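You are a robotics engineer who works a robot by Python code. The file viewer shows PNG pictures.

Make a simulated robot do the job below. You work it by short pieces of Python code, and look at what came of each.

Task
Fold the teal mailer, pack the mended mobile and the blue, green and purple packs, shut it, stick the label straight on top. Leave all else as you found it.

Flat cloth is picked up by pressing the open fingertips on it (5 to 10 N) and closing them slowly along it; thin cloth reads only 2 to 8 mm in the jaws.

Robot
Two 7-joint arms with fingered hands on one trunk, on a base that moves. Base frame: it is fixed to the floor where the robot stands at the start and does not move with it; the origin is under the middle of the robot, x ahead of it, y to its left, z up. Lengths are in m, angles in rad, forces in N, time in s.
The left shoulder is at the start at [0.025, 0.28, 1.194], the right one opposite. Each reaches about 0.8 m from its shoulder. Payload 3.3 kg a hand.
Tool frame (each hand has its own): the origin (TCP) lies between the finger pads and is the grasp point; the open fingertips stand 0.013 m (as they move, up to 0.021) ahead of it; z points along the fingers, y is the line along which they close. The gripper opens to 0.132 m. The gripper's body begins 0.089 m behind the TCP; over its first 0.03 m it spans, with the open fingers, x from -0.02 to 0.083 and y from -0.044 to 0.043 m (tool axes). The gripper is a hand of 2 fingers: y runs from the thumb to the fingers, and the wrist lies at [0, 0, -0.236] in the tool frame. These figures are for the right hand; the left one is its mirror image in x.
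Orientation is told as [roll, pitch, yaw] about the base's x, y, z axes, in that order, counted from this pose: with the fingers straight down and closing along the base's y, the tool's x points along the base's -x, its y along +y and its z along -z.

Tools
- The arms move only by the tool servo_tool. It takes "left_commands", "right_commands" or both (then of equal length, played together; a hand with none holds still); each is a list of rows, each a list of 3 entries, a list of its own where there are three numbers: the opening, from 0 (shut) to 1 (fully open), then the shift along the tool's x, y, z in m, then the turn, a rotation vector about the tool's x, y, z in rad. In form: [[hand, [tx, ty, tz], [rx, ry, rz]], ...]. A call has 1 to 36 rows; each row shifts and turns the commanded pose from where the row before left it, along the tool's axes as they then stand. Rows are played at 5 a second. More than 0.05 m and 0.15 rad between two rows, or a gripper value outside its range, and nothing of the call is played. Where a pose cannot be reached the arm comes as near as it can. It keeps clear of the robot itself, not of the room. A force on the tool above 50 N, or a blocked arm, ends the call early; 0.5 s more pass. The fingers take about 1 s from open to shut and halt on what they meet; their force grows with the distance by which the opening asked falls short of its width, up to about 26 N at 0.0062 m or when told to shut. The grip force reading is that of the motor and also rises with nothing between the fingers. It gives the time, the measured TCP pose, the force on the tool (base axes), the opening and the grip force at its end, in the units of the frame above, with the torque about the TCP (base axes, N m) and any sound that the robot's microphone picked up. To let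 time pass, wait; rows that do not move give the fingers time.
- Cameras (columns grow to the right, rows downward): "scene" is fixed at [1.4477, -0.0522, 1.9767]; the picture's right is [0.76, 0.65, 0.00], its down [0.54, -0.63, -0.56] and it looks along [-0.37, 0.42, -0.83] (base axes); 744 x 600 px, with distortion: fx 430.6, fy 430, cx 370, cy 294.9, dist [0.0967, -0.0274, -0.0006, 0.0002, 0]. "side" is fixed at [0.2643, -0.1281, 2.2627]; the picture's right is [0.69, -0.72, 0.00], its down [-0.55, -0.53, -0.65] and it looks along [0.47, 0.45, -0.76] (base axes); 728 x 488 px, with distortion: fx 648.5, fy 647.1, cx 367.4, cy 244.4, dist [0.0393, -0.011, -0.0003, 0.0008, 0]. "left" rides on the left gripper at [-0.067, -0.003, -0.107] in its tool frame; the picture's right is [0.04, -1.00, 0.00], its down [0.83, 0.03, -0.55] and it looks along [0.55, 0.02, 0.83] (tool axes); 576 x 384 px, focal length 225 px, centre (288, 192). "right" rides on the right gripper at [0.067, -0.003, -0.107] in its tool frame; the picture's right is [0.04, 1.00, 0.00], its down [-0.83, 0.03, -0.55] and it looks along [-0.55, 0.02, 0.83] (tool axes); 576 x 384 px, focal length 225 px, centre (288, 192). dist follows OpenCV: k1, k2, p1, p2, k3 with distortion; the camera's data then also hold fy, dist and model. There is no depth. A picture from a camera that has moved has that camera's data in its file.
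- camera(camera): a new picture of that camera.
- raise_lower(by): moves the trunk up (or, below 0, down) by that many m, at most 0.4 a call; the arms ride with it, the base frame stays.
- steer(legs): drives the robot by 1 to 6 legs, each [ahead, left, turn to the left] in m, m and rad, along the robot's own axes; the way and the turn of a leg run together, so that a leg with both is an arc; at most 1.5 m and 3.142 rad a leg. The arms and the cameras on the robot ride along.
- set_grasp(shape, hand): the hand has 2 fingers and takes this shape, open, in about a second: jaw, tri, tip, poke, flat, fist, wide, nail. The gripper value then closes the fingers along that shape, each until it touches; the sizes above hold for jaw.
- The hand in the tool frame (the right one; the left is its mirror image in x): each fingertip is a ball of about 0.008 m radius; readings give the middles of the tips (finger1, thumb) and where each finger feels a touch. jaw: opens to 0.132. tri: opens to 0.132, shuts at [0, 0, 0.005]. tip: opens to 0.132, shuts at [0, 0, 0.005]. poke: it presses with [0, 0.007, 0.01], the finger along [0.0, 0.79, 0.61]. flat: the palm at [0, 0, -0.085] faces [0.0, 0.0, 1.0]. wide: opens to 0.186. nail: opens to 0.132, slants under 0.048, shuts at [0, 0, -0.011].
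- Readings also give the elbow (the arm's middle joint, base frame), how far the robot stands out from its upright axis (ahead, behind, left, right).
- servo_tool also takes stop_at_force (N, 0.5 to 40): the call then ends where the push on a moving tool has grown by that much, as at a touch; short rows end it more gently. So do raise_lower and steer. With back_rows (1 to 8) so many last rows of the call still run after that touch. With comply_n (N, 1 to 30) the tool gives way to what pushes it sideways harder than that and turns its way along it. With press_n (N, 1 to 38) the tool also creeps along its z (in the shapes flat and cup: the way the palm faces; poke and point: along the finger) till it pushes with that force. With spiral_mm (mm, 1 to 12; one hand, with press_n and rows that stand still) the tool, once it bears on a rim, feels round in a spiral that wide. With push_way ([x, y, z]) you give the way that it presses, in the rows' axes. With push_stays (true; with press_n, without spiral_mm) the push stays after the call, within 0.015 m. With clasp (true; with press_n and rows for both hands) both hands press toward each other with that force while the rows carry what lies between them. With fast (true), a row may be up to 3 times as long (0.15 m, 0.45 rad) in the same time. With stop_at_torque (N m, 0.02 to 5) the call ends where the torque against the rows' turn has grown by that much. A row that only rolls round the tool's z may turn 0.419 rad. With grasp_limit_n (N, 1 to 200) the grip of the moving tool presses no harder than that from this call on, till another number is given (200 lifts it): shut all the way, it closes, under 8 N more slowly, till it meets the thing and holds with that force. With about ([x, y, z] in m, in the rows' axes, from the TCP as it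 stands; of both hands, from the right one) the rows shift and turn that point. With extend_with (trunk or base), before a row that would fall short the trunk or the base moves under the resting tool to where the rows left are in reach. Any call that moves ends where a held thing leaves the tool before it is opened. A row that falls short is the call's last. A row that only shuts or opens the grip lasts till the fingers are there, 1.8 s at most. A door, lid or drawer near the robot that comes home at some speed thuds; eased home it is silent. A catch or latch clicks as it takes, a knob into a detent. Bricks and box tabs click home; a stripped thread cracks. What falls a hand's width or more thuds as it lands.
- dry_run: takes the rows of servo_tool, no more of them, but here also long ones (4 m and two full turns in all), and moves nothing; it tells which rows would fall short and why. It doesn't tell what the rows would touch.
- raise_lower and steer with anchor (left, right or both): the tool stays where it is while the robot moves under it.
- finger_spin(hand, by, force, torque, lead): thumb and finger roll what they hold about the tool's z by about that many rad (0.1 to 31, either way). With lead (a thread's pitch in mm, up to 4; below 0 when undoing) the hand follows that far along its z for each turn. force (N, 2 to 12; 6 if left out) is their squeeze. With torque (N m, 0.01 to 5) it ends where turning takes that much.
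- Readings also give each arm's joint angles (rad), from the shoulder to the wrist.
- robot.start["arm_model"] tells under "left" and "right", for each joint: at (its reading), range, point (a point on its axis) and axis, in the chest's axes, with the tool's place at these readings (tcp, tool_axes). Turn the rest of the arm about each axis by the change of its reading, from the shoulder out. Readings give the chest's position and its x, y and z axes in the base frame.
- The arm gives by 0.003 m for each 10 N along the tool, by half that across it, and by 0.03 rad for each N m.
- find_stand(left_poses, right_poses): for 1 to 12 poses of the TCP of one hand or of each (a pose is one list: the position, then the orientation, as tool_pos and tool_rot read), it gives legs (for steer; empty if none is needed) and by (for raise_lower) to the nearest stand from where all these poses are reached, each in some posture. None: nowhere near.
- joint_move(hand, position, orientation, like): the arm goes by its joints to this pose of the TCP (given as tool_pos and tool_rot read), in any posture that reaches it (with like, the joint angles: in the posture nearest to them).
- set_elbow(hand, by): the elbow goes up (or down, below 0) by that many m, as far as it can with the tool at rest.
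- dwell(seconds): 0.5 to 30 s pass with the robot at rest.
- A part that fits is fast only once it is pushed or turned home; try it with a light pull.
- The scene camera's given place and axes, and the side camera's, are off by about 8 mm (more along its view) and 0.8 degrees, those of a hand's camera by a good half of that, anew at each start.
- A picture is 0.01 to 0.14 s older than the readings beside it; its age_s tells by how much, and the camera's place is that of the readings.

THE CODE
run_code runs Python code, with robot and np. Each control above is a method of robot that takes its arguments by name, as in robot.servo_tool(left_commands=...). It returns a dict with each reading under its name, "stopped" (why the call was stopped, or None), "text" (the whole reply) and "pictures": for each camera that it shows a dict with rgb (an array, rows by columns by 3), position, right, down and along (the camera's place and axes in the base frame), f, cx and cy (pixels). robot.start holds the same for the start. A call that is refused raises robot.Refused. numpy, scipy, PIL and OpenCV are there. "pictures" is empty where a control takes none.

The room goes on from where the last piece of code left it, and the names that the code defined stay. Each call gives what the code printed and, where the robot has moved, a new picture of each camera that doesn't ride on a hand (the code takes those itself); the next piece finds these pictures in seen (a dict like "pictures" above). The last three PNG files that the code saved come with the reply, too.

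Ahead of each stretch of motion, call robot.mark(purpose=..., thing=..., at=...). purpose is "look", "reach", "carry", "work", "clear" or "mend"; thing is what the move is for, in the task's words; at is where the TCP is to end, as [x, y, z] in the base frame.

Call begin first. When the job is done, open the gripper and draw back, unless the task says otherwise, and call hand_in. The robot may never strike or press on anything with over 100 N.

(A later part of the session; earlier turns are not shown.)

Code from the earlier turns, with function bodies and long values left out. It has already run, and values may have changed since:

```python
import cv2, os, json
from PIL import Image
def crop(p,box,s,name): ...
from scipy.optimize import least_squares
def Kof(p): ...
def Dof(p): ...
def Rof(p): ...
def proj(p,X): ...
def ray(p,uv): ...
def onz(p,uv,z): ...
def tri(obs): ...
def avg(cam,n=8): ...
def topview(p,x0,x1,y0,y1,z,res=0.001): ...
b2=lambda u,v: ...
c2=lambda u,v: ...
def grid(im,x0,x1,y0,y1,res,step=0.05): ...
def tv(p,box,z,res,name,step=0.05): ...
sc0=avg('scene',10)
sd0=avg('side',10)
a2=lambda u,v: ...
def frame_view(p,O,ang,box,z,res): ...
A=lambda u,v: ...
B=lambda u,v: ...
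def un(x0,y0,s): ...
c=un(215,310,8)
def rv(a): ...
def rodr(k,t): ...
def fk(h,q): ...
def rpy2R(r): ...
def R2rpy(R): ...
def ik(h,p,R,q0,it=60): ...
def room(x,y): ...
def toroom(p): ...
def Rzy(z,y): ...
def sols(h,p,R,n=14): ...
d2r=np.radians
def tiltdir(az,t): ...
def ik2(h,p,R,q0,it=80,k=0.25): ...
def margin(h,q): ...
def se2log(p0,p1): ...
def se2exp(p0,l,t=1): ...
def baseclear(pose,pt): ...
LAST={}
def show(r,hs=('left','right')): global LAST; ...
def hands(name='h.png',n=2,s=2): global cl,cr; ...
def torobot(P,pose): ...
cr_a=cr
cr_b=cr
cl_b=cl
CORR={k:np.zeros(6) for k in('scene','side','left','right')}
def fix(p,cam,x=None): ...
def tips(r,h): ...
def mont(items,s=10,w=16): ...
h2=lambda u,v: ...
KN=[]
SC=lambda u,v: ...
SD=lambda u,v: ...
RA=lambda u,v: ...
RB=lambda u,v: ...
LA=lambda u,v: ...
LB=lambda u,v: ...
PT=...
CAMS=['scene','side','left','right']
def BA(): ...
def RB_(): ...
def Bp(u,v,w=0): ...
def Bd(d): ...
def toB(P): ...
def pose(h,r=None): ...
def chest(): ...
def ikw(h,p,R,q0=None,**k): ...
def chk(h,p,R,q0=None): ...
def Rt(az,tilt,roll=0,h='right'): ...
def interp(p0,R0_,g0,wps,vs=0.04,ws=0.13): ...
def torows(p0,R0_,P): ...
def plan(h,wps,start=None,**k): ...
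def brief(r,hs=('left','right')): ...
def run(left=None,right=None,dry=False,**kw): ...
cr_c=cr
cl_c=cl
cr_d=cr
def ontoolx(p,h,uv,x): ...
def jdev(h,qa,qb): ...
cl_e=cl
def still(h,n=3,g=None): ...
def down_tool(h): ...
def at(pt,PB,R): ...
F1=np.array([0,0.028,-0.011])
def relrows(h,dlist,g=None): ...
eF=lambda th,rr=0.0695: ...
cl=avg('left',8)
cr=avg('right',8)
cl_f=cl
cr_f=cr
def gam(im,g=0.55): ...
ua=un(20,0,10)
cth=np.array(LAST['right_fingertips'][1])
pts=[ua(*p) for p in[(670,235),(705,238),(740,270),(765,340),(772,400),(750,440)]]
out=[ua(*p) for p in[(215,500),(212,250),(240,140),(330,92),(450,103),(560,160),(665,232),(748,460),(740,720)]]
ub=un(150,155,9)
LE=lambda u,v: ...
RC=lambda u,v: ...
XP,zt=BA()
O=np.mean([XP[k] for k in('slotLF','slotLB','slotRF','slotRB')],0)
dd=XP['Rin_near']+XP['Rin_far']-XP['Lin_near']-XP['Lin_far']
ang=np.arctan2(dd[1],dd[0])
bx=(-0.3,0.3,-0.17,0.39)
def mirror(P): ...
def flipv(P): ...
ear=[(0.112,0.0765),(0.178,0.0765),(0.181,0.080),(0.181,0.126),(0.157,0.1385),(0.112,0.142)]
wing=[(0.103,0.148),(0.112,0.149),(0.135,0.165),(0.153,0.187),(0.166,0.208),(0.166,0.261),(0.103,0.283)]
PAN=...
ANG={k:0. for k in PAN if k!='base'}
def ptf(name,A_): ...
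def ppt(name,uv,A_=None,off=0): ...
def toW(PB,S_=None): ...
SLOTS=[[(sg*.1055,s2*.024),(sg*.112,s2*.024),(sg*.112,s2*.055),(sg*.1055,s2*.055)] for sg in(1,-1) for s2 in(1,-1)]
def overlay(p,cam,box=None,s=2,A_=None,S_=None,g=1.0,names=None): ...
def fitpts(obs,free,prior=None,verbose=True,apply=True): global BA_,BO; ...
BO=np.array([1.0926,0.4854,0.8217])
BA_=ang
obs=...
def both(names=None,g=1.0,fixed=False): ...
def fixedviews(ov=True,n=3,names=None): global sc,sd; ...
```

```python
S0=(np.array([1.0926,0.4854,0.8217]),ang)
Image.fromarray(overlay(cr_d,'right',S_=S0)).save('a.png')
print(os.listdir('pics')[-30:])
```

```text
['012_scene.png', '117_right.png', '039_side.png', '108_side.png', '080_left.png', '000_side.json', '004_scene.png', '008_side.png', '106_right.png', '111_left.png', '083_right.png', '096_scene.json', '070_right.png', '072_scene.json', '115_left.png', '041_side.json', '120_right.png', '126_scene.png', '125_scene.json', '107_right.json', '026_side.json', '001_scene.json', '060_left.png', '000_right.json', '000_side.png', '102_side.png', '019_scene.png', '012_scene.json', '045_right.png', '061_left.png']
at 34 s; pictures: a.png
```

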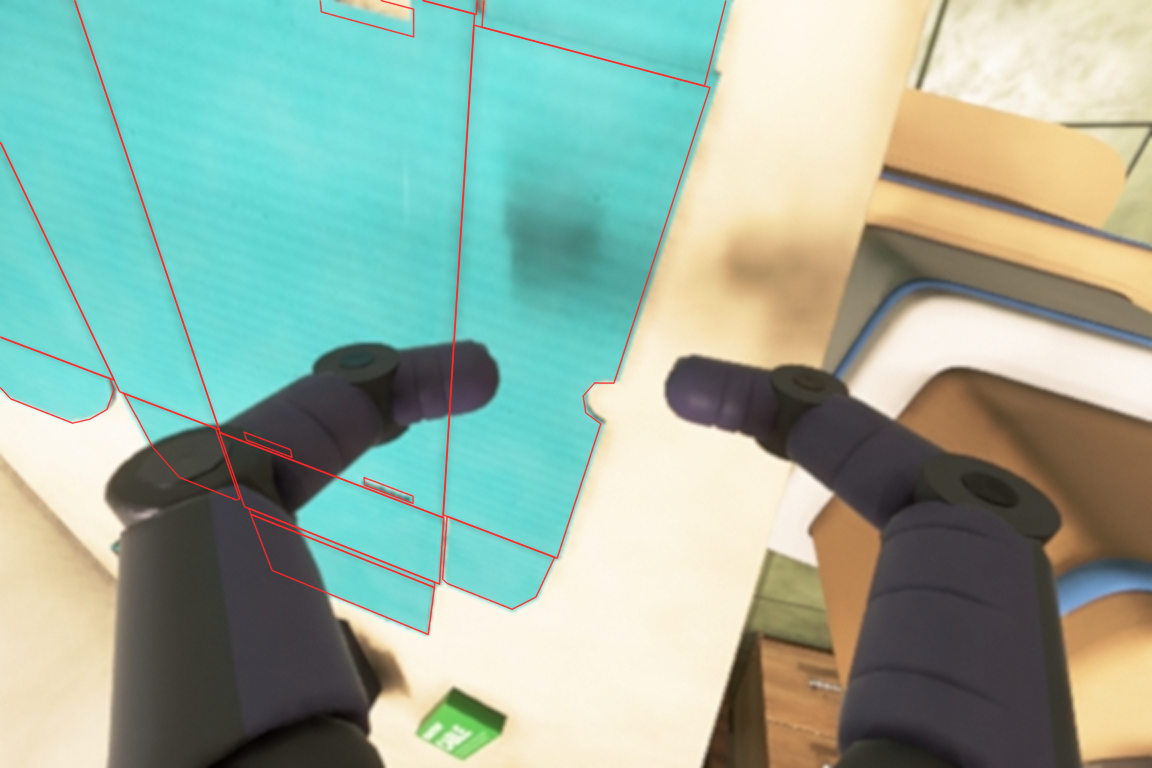

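```python
from scipy.ndimage import map_coordinates
def tealness(p):
    a_=p['rgb'].astype(float)+4; return (a_[...,1]-a_[...,0])/(a_[...,1]+a_[...,0])
def outer_edges():
    E=[]
    for n,(par,hg,poly) in PAN.items():
        if n in('base','lid','B','sR','sL','oR','oL'): continue
        P=np.array(poly); cen=P.mean(0)
        for i in range(len(P)):
            a_,b_=P[i],P[(i+1)%len(P)]; L=np.linalg.norm(b_-a_); o=np.array(hg[0]); d=np.array(hg[1])
            if abs((a_-o)@d)<1e-4 and abs((b_-o)@d)<1e-4: continue
            if n[0]=='e' and abs(abs(a_[1])-.0765)<1e-4 and abs(abs(b_[1])-.0765)<1e-4: continue
            if n=='F' and abs(a_[0]-b_[0])<1e-4: continue
            if L<0.015: continue
            t=(b_-a_)/L; nn=np.array([t[1],-t[0]]); nn*=np.sign(nn@((a_+b_)/2-cen))
            for s_ in np.arange(0.004,L-0.003,0.006):
                q=a_+t*s_
                if n[0]=='i' and abs(q[0])>.26 and .02<abs(q[1])<.06: continue
                if n[0]=='w' and q[1]<0.16: continue
                E.append((n,q,nn))
    return E
EDG=outer_edges()
def edge_obs(p,cam,A_=None,S_=None,R_=7,names=None):
    pf=fix(p,cam); T=tealness(p); V=p['rgb'].astype(float).mean(2); out=[]; H_,W_=T.shape
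    for n,q,nn in EDG:
        if names and n not in names: continue
        tt=np.array([-nn[1],nn[0]]); X=toW(ppt(n,[q,q+nn*0.001,q+tt*0.001],A_),S_)
        if (X[0]-pf['position'])@pf['along']<0.03: continue
        uv=proj(pf,X); t=uv[2]-uv[0]; d=np.array([t[1],-t[0]]); d/=np.linalg.norm(d); d*=np.sign(d@(uv[1]-uv[0]))
        if not(R_<uv[0,0]<W_-R_-1 and R_<uv[0,1]<H_-R_-1): continue
        ss=np.arange(-R_,R_+.01,0.25); L=uv[0]+ss[:,None]*d; pr=map_coordinates(T,[L[:,1],L[:,0]],order=1); rr=map_coordinates(p['rgb'][...,0].astype(float),[L[:,1],L[:,0]],order=1)
        if pr[:4].min()<0.15 or pr[-4:].max()>0.03 or rr[-4:].mean()<rr[:4].mean()+40: continue
        mid=(rr[:4].mean()+rr[-4:].mean())/2; k=np.argmax(rr>mid)
        if k==0: continue
        s0=ss[k-1]+0.25*(mid-rr[k-1])/(rr[k]-rr[k-1]); out.append((n,q,uv[0]+s0*d,d))
    return out
FL=dict.fromkeys(ANG,0.)
views=[(sc0,'scene',0),(sd0,'side',0),(cr_a,'right',0),(cr_b,'right',0),(cr_c,'right',0),(cr_d,'right',0),(cl_b,'left',0),(cl_c,'left',0),(cl_e,'left',0),(cl_f,'left',1),(cr_f,'right',1),(sc,'scene',1),(sd,'side',1)]
SS=[S0,(BO.copy(),BA_)]; C0={k:v.copy() for k,v in CORR.items()}
for it in range(2):
    EO=[edge_obs(p,cm,FL,SS[k],R_=(4 if cm in('scene','side') else 12 if it==0 else 6)) for p,cm,k in views]
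    EO=[[o for o in E if not(k==1 and o[0] in('F','eFL','eFR'))] for E,(p,cm,k) in zip(EO,views)]
    EQ=[(np.array([o[1] for o in E]),np.array([o[2] for o in E]),np.array([o[3] for o in E])) for E in EO]
    def res(x):
        C={k:x[6*i:6*i+6] for i,k in enumerate(CAMS)}; S2=[(np.r_[x[24+3*k:26+3*k],x[30]],x[26+3*k]) for k in(0,1)]; out=[]
        for k in CAMS: out+=list((C[k]-C0[k])/0.004)
        out.append((x[30]-0.8217)/0.001)
        for cm,p,P,uv,sg in KN: out+=list((proj(fix(p,cm,C[cm]),P)[0]-uv)/sg)
        for (p,cm,k),(q,uv,d) in zip(views,EQ):
            if len(q): out+=list(((proj(fix(p,cm,C[cm]),toW(np.c_[q*(1+x[31]),np.zeros(len(q))],S2[k]))-uv)*d).sum(1)/1.5)
        return np.array(out)
    x0=np.r_[np.concatenate([CORR[k] for k in CAMS]),SS[0][0][:2],SS[0][1],SS[1][0][:2],SS[1][1],0.8217,0]
    s_=least_squares(res,x0,loss='soft_l1',x_scale=0.01); x=s_.x
    for i,k in enumerate(CAMS): CORR[k]=x[6*i:6*i+6]
    SS=[(np.r_[x[24+3*k:26+3*k],x[30]],x[26+3*k]) for k in(0,1)]
    print([len(E) for E in EO],np.std(res(x0)[45:])*1.5,np.std(s_.fun[45:])*1.5,CORR,SS,x[31])
BO,BA_=SS[1]; both()
```

```text
[252, 251, 148, 195, 209, 84, 30, 43, 198, 56, 24, 148, 128] 0.757639008348634 0.6073521759890335 {'scene': array([ 0.0029, -0.005 , -0.006 , -0.0048,  0.0015, -0.0031]), 'side': array([ 0.0023,  0.    ,  0.    , -0.0099, -0.002 , -0.0009]), 'left': array([ 0.0004, -0.0047, -0.0033, -0.0007, -0.0025, -0.0072]), 'right': array([-0.002 ,  0.0023,  0.01  , -0.0022, -0.0025,  0.001 ])} [(array([1.0928, 0.4852, 0.8219]), np.float64(-0.0841128303117629)), (array([1.0941, 0.488 , 0.8219]), np.float64(-0.06624580458290079))] 0.0023369635869396428
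[251, 252, 163, 204, 223, 91, 33, 46, 202, 60, 30, 147, 128] 0.46312130982359423 0.4510442109448875 {'scene': array([ 0.0027, -0.0049, -0.006 , -0.0049,  0.0014, -0.0032]), 'side': array([ 0.0025,  0.    , -0.0003, -0.0099, -0.0019, -0.001 ]), 'left': array([ 0.0008, -0.0043, -0.0032, -0.0018, -0.0017, -0.0076]), 'right': array([-0.002 ,  0.0027,  0.0099, -0.0035, -0.0027,  0.0012])} [(array([1.0927, 0.4851, 0.8219]), np.float64(-0.08375752140163198)), (array([1.0938, 0.4881, 0.8219]), np.float64(-0.06737142710161362))] 0.002527081021620697
at 34 s; pictures: hl.png, hr.png
```

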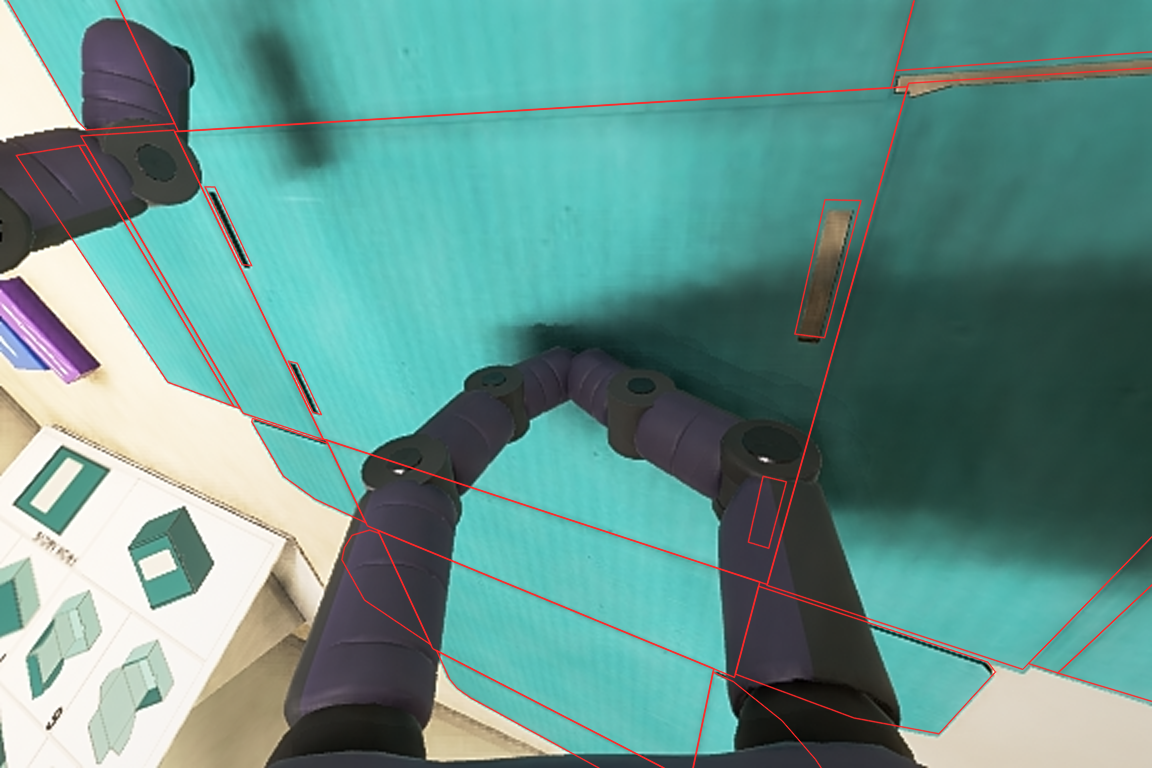

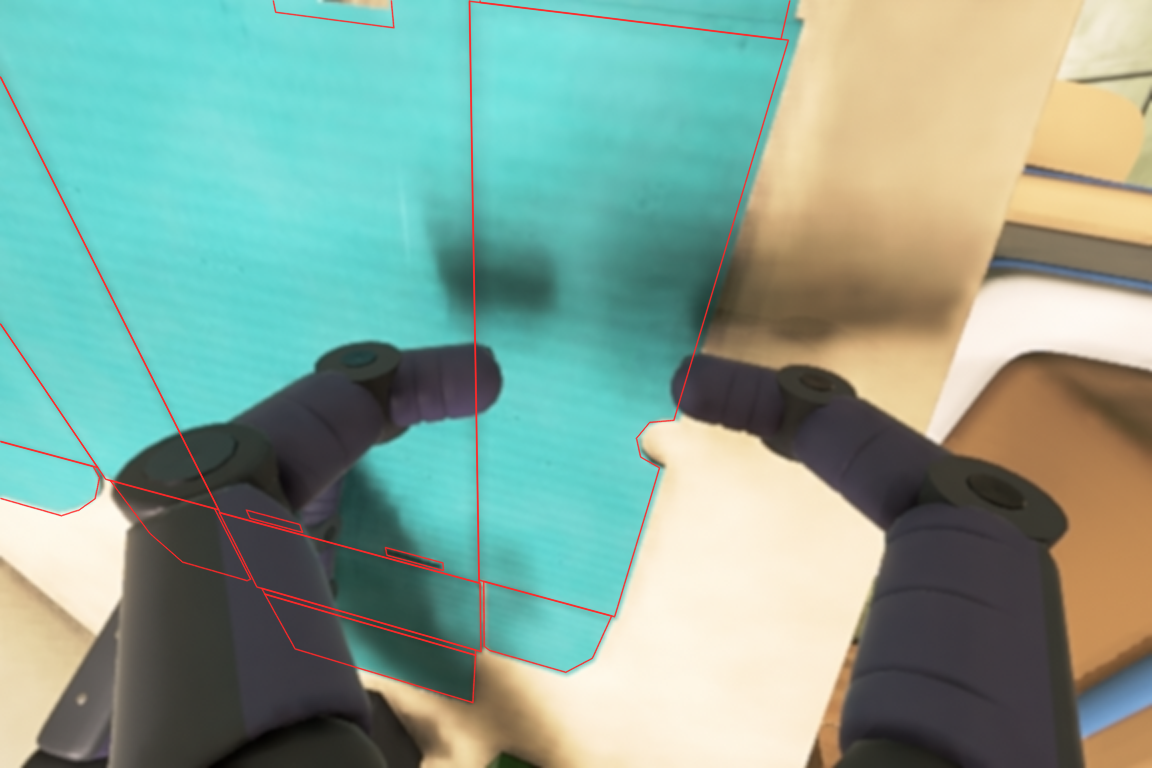

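```python
PO=[(cr_d,'right',0,(.112,-.1435),h2(720,73)),(cr_f,'right',1,(.112,-.1435),h2(803,20)),(cr_d,'right',0,(.1062,-.0545),h2(411,21)),(cr_f,'right',1,(.1062,-.0545),h2(390,10)),
(cr_d,'right',0,(.011,-.1435),h2(619,382)),(cr_d,'right',0,(-.011,-.1435),h2(605,422)),(cr_f,'right',1,(-.011,-.1435),h2(664,466)),
(cl_f,'left',1,(-.1088,-.0395),h2(825,276)),(cl_f,'left',1,(.1115,-.0395),h2(228,229)),(cl_f,'left',1,(.1115,.0395),h2(303,388)),(cl_f,'left',1,(-.112,-.0735),h2(897,97))]
def res2(x): 
    C={k:x[6*i:6*i+6] for i,k in enumerate(CAMS)}; S2=[(np.r_[x[24+3*k:26+3*k],x[30]],x[26+3*k]) for k in(0,1)]
    return np.r_[res(x),np.concatenate([(proj(fix(p,cm,C[cm]),toW([*q,0],S2[k]))[0]-uv)/0.6 for p,cm,k,q,uv in PO])]
s_=least_squares(res2,x,x_scale=0.01,loss='soft_l1',f_scale=2); x=s_.x
for i,k in enumerate(CAMS): CORR[k]=x[6*i:6*i+6]
SS=[(np.r_[x[24+3*k:26+3*k],x[30]],x[26+3*k]) for k in(0,1)]; print(CORR,SS,x[31]); print((s_.fun[-22:]*0.6).round(1),np.std(s_.fun[45:-22])*1.5,s_.fun[25:45].round(1))
BO,BA_=SS[1]; both()
```

```text
{'scene': array([ 0.0069, -0.0061, -0.0046, -0.0039,  0.004 , -0.0026]), 'side': array([ 0.0019, -0.0002,  0.0037, -0.0096, -0.0019,  0.0013]), 'left': array([-0.001 , -0.0052, -0.0026, -0.0004, -0.006 , -0.0055]), 'right': array([-0.0034,  0.0026,  0.013 , -0.0026, -0.0028,  0.0026])} [(array([1.0936, 0.4862, 0.821 ]), np.float64(-0.08081864429580042)), (array([1.0943, 0.4886, 0.821 ]), np.float64(-0.06476565438097712))] 7.190615273386704e-05
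[-0.6  1.9 -1.6  1.2  0.8  0.4  0.1 -0.8 -0.7 -0.6 -0.6  0.1 -0.1 -0.3  1.8  0.2 -0.3 -0.3  0.1  0.1 -1.2 -0.5] 0.5194704637693619 [-0.9 -0.  -1.  -0.5 -0.7 -0.3 -0.  -0.9 -0.1 -0.5 -1.3  1.1  3.8  1.5 -0.7  2.  -1.3  0.6 -0.2  1.5]
at 34 s; pictures: hl.png, hr.png
```

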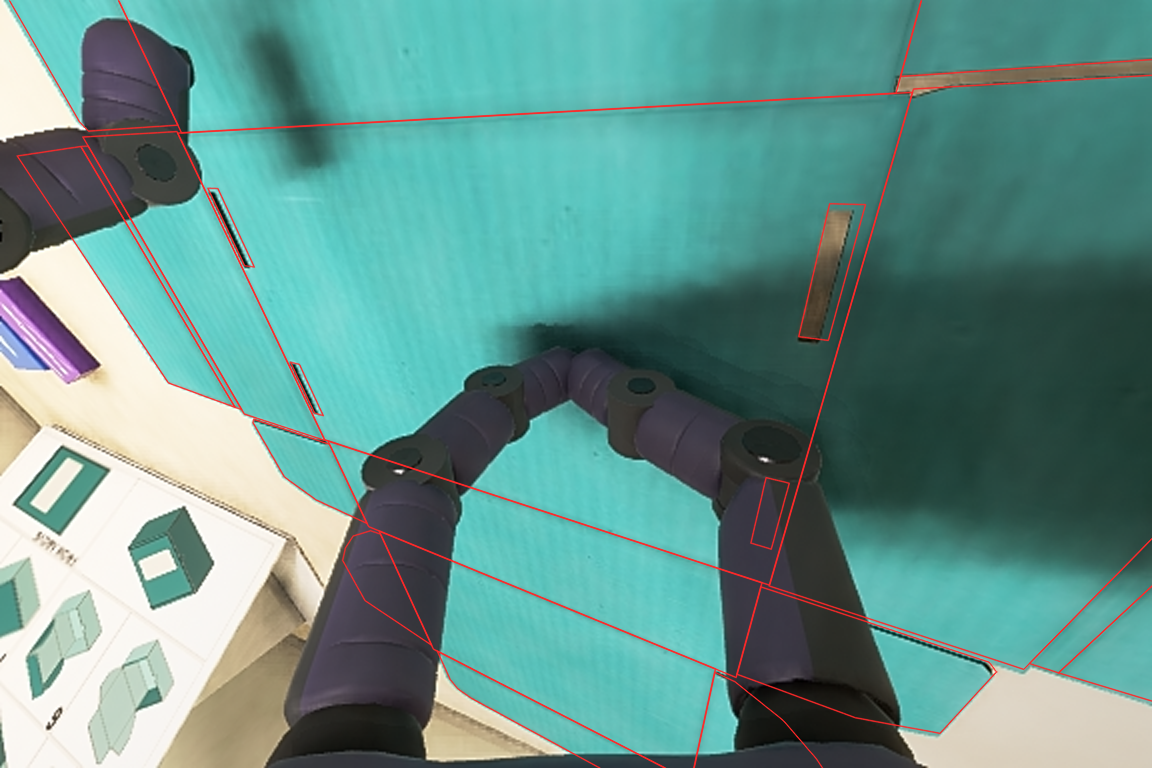

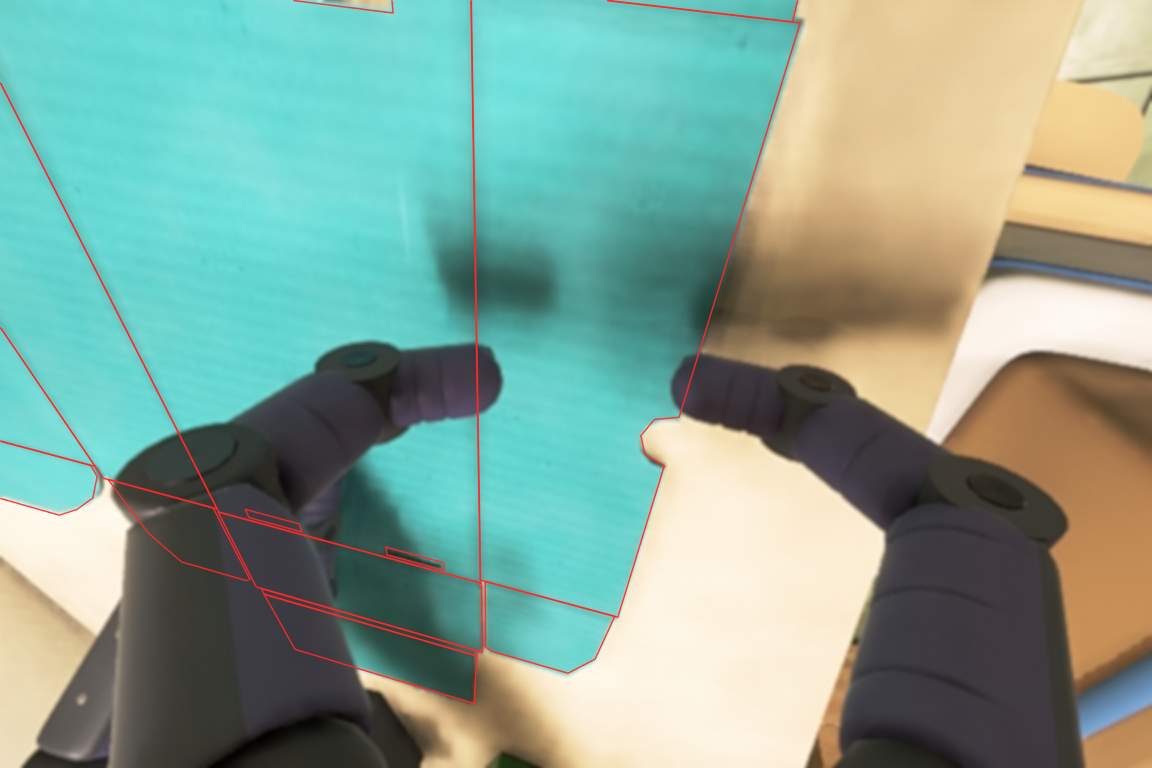

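```python
RF=Rt(90,2.5,180)
print(chk('right',at(F1,(0.03,-0.156,0.007),RF),RF,LAST['right_joint angles']))
robot.mark(purpose='mend',thing='front wall of the teal mailer',at=at(F1,(0.03,-0.156,0.007),RF).tolist())
r=run(right=plan('right',[(at(F1,(0.03,-0.156,0.016),RF),RF,0.3,4)]))
r=run(right=plan('right',[(at(F1,(0.03,-0.156,0.004),RF),RF,0.3,6)]),stop_at_force=2.5)
r=run(right=still('right',3),press_n=3,push_way=down_tool('right')); print(r['right_fingertips'],r.get('right_touch'))
```

```text
err 0.0 mg 0.40 q [ 1.46  0.1  -2.1   1.77 -1.07 -0.27  0.06] elbowB [ 0.2  -0.12  0.4 ]
t 35.4 stopped: None {'left_still pressing with': 10, "right joints allow a turn about the tool's z of": [2.967, -3.316]}
  right tcpB [ 0.0302 -0.1289  0.0071] zB [ 0.    0.04 -1.  ] F_B [0.6 0.1 0.8] gap 0.0397 gf 0.1 tipsB [[0.0304, -0.1572, 0.0178], [0.0298, -0.1, 0.0195]] q [1.53, 0.09, -2.14, 1.83, -1.02, -0.23, 0.12]
t 37.3 stopped: stopped in row 6 (right hand): the force on the tool changed by as much as was asked; the commanded pose now lies on the row's line, as far along as the tool got {'left_still pressing with': 10, 'right_touch': [None, [0.0001, -0.0243, -0.0044]], "right joints allow a turn about the tool's z of": [2.967, -3.316], 'stopped in row 6 (right hand)': "the force on the tool changed by as much as was asked; the commanded pose now lies on the row's line, as far along as the tool got"}
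  right tcpB [ 0.0286 -0.1272 -0.0026] zB [-0.    0.04 -1.  ] F_B [ 0.6 -0.2  1.5] gap 0.04 gf 0.2 tipsB [[0.0289, -0.1555, 0.008], [0.0288, -0.0991, 0.0106]] q [1.51, 0.08, -2.16, 1.8, -1.01, -0.25, 0.1]
t 38.0 stopped: None {'left_mean force': [-1.09, 1.34, 8.99], 'left_still pressing with': 10, 'right_mean force': [0.94, 0.95, 2.74], 'right_touch': [None, [0.0008, -0.0233, -0.0032]], "right joints allow a turn about the tool's z of": [2.967, -3.316]}
  right tcpB [ 0.0285 -0.1268 -0.0022] zB [ 0.    0.04 -1.  ] F_B [-0.2  1.4  2.8] gap 0.04 gf 0.1 tipsB [[0.0288, -0.1551, 0.0084], [0.0284, -0.0997, 0.0104]] q [1.51, 0.08, -2.16, 1.8, -1.01, -0.25, 0.1]
[[0.0003, 0.0278, -0.0119], [-0.0002, -0.0277, -0.0114]] [None, [0.0008, -0.0233, -0.0032]]
at 38 s; pictures: scene, side
```

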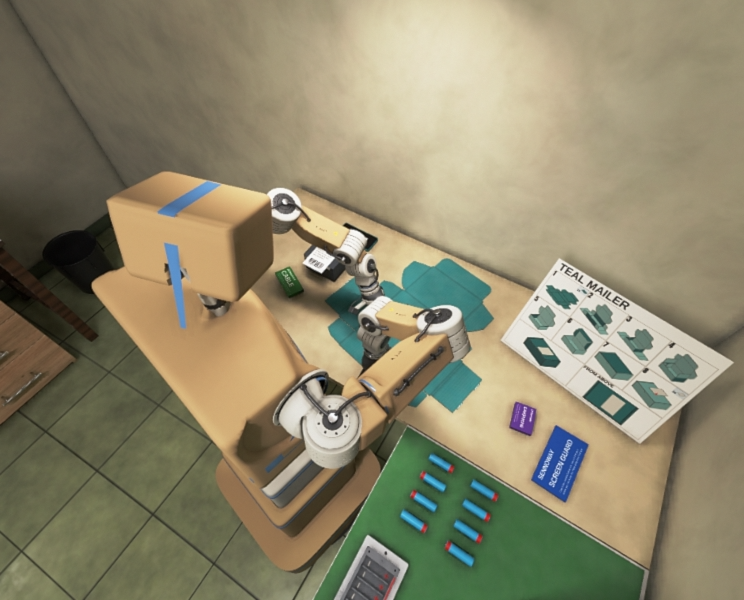

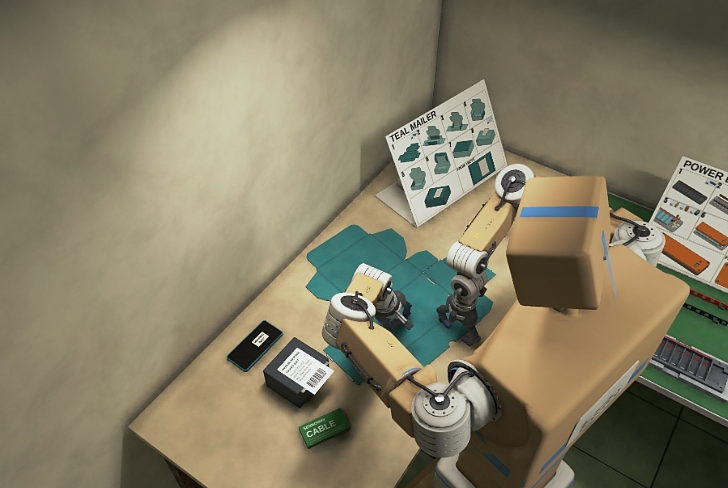

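```python
RF=Rt(90,5,180)
robot.mark(purpose='mend',thing='front wall of the teal mailer',at=at(F1,(0.029,-0.148,0.007),RF).tolist())
rows=plan('right',[(at(F1,(0.029,-0.1551,0.0078),RF),RF,0.3,2)])+still('right',3)
r=run(right=rows,press_n=3,push_way=down_tool('right')); print(r['right_fingertips'],r.get('right_touch'))
T=r.get('right_touch')
if T and T[1] is None:
    r=run(right=relrows('right',[(0,0.002*i,0) for i in range(1,6)])+still('right',2),press_n=3,push_way=down_tool('right')); print(r['right_fingertips'],r.get('right_touch'))
hands(); both()
```

```text
t 39.2 stopped: None {'left_mean force': [-1.03, 0.77, 9.21], 'left_still pressing with': 10, 'right_mean force': [-0.66, -0.63, 2.26], 'right_touch': [[-0.0015, 0.0255, -0.0032], None], "right joints allow a turn about the tool's z of": [2.967, -3.316]}
  right tcpB [ 0.0289 -0.1274 -0.0027] zB [ 0.    0.08 -1.  ] F_B [-1.2 -1.4  2. ] gap 0.0397 gf 0.1 tipsB [[0.0291, -0.1561, 0.0069], [0.0295, -0.0999, 0.0111]] q [1.5, 0.08, -2.16, 1.83, -1.02, -0.3, 0.13]
[[0.0003, 0.0278, -0.0119], [0.0007, -0.0286, -0.0115]] [[-0.0015, 0.0255, -0.0032], None]
t 41.1 stopped: None {'left_mean force': [-0.67, 1.22, 8.95], 'left_still pressing with': 10, 'right_mean force': [-0.84, -3.13, 3.72], 'right_touch': [[-0.0007, 0.027, -0.0041], None], "right joints allow a turn about the tool's z of": [2.967, -3.316]}
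  right tcpB [ 0.0306 -0.1197 -0.0016] zB [ 0.    0.08 -1.  ] F_B [-1.5 -4.5  4.3] gap 0.0411 gf 0.1 tipsB [[0.0313, -0.1503, 0.0058], [0.0312, -0.0921, 0.0121]] q [1.51, 0.08, -2.16, 1.8, -1.01, -0.28, 0.1]
[[0.0007, 0.0299, -0.0098], [0.0007, -0.0286, -0.0115]] [[-0.0007, 0.027, -0.0041], None]
at 41 s; pictures: scene, side, hl.png, hr.png
```

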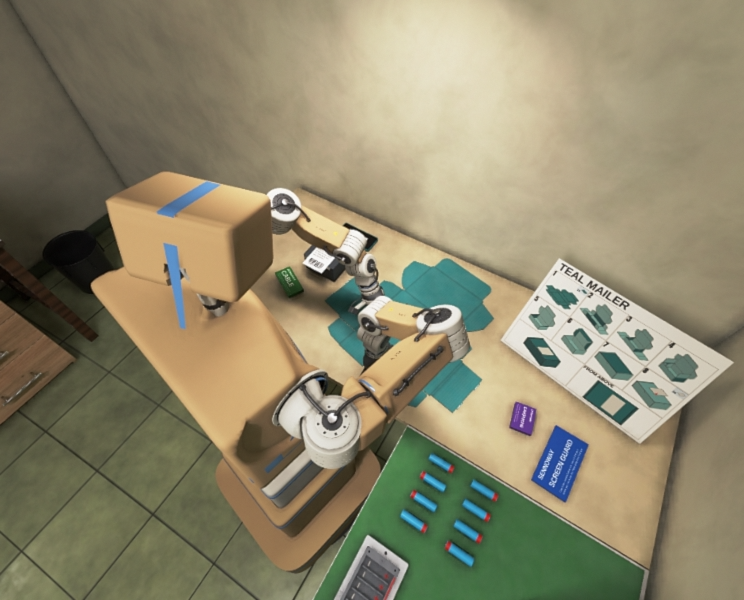

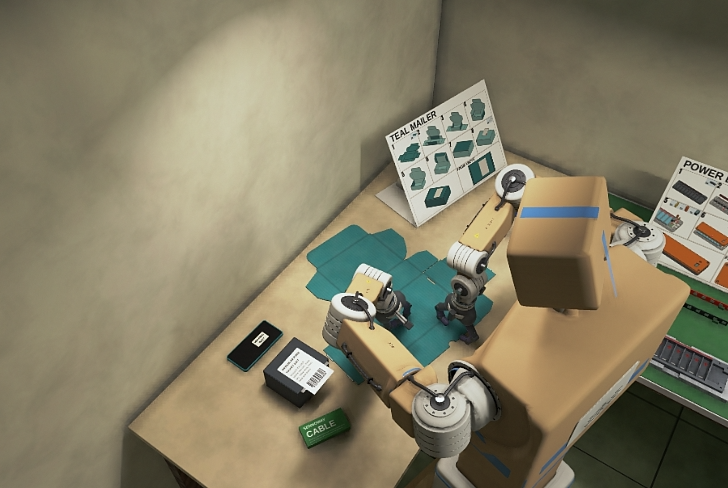

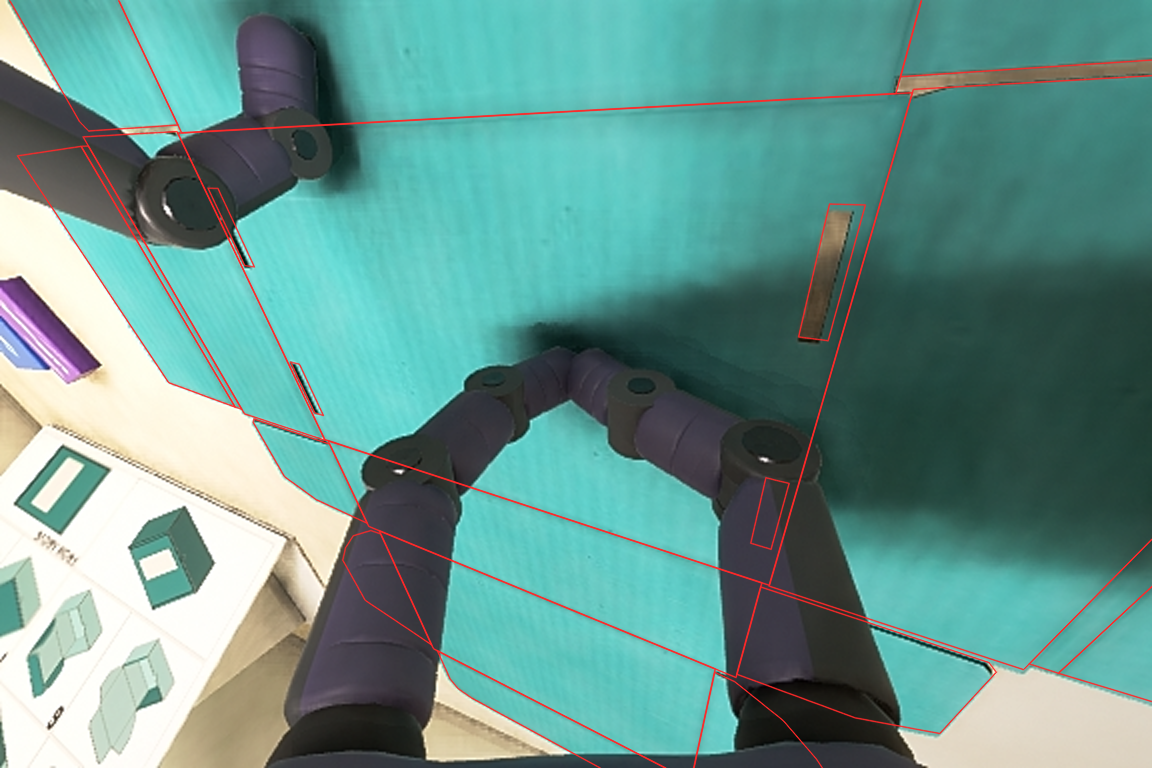

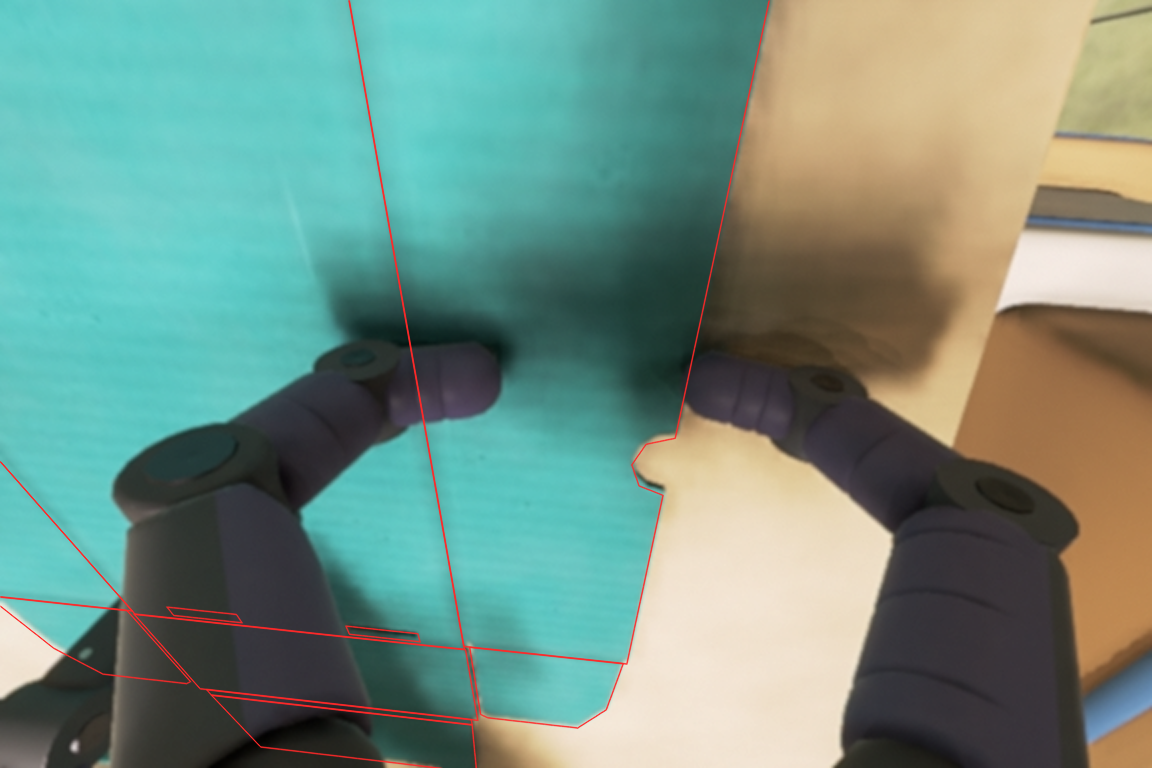

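```python
r=run(right=relrows('right',[(0,0.001*i,0) for i in range(1,4)])+still('right',3),press_n=3,push_way=down_tool('right')); print(r['right_fingertips'],r.get('right_touch'),r['right_torque'])
hands(); both()
crop(cr,(300,150,420,230),9,'a.png')
```

```text
t 42.5 stopped: None {'left_mean force': [-1.49, 2.38, 10.91], 'left_still pressing with': 10, 'right_mean force': [0.01, -6.59, 3.44], 'right_touch': [[-0.0014, 0.0249, -0.0051], None], "right joints allow a turn about the tool's z of": [2.967, -3.142]}
  right tcpB [ 0.0305 -0.1157  0.0001] zB [ 0.01  0.08 -1.  ] F_B [ 0.8 -6.4  3.2] gap 0.041 gf 0.0 tipsB [[0.0311, -0.1458, 0.0073], [0.031, -0.0881, 0.0138]] q [1.51, 0.08, -2.16, 1.79, -1.01, -0.27, 0.09]
[[0.0005, 0.0294, -0.0096], [0.0007, -0.0286, -0.0115]] [[-0.0014, 0.0249, -0.0051], None] [-0.04, 0.01, 0.02]
at 43 s; pictures: scene, side, hl.png, hr.png, a.png
```

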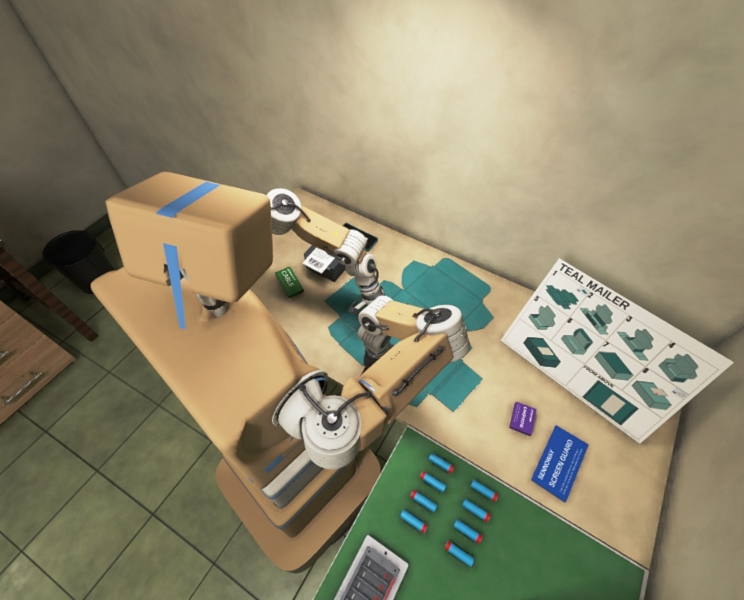

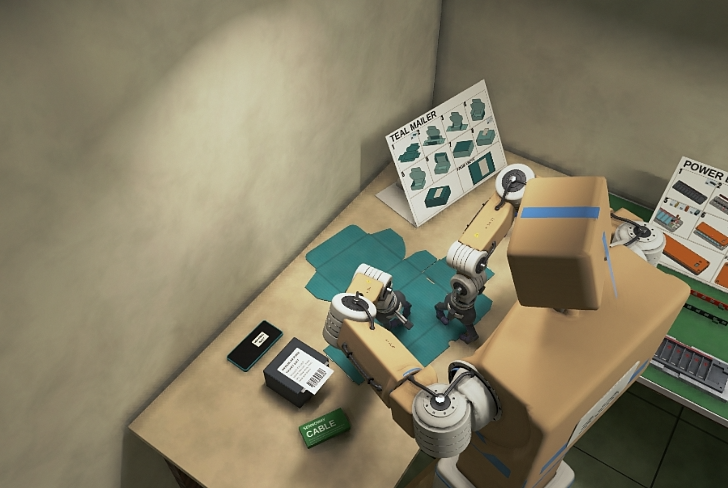

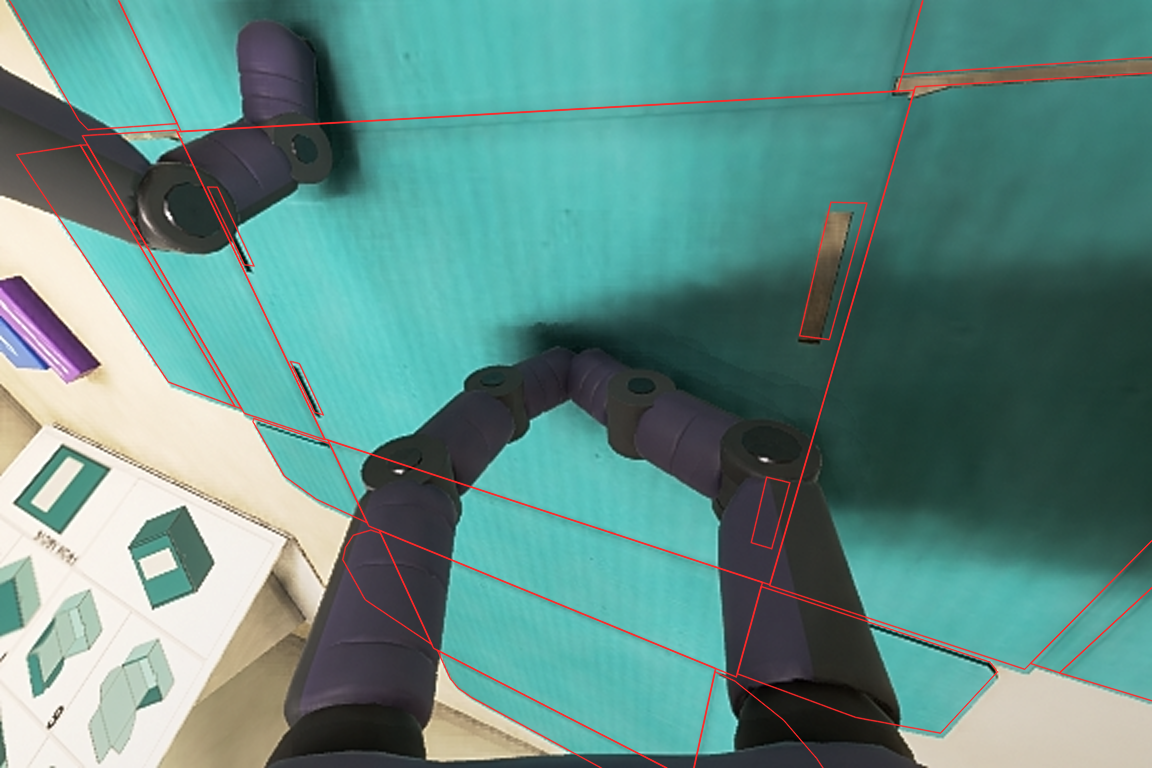

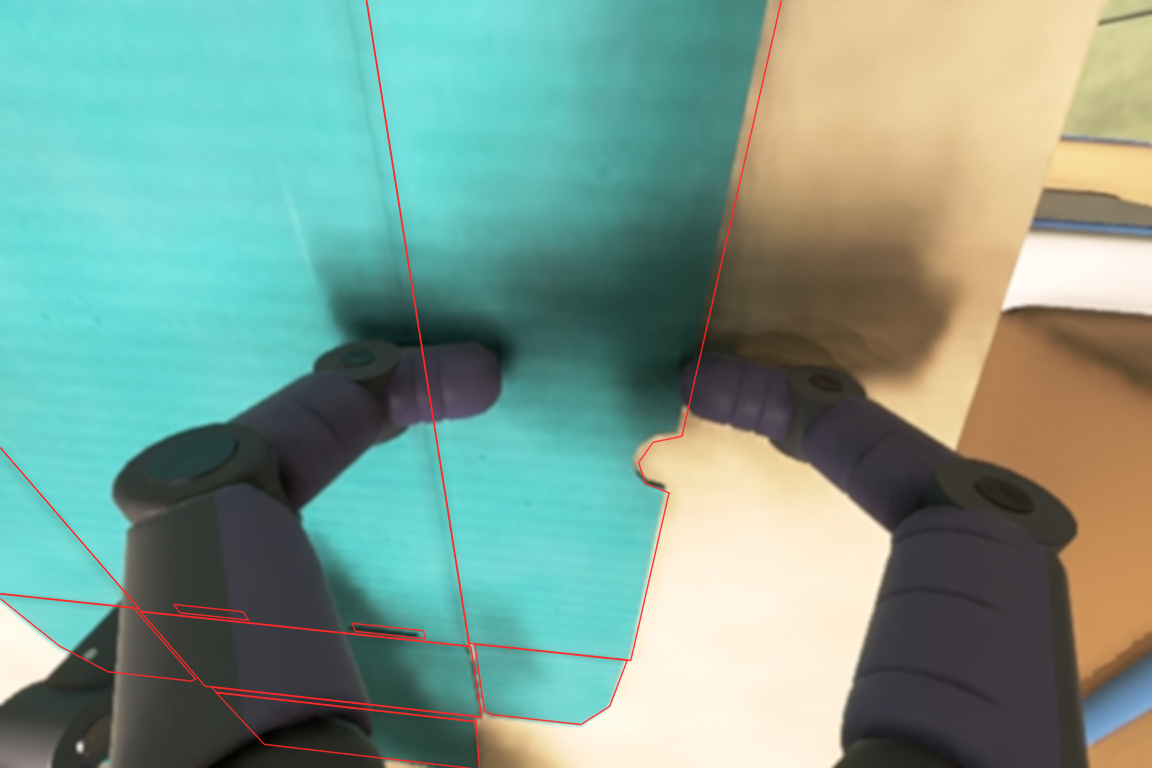

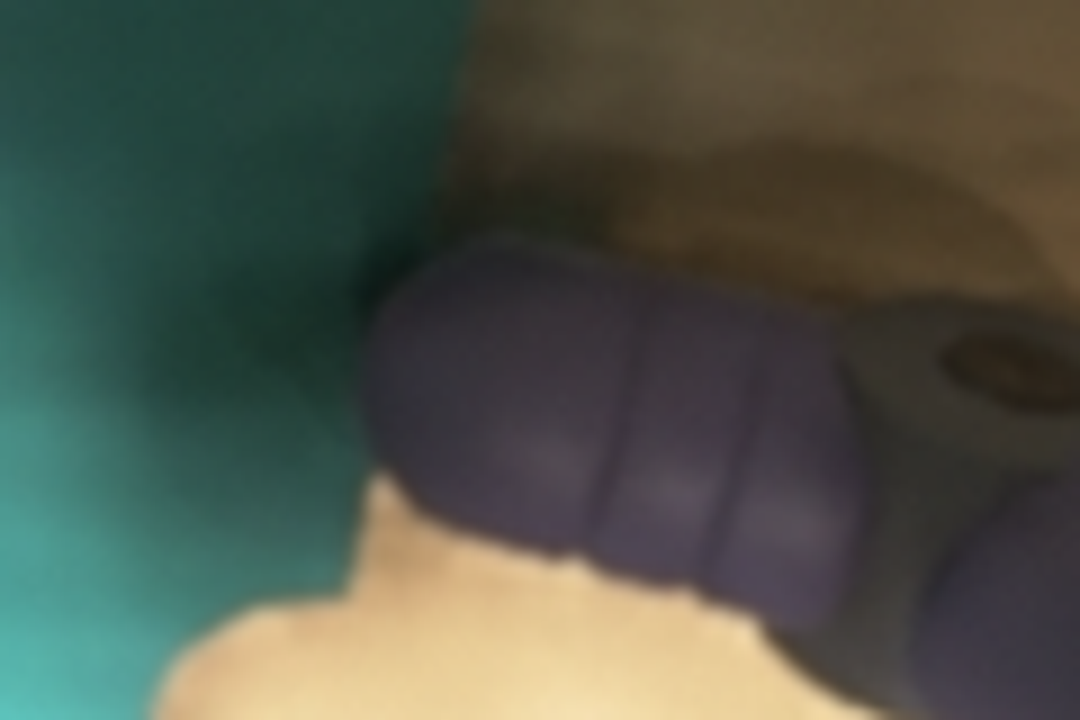

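```python
def dir_tool(h,dB): d=pose(h)[1].T@Bd(dB); return (d/np.linalg.norm(d)).tolist()
rows=relrows('right',[(0,0,z) for z in(0.001,0.002,0.0035,0.0055,0.008,0.012)])
r=run(right=rows,press_n=4,push_way=dir_tool('right',(0,1,0))); print(r['right_fingertips'],r.get('right_touch'),r['right_torque'])
hands(); both()
```

```text
t 44.2 stopped: None {'left_still pressing with': 10, "right joints allow a turn about the tool's z of": [2.967, -3.316]}
  right tcpB [ 0.0307 -0.1156  0.0101] zB [ 0.    0.09 -1.  ] F_B [-0.8 -0.4 -0.2] gap 0.0355 gf 0.1 tipsB [[0.0306, -0.1383, 0.0202], [0.0313, -0.0881, 0.024]] q [1.54, 0.09, -2.14, 1.83, -1.03, -0.27, 0.12]
[[-0.0001, 0.0218, -0.012], [0.0007, -0.0286, -0.0115]] None [0.01, 0.02, 0.02]
at 44 s; pictures: scene, side, hl.png, hr.png
```

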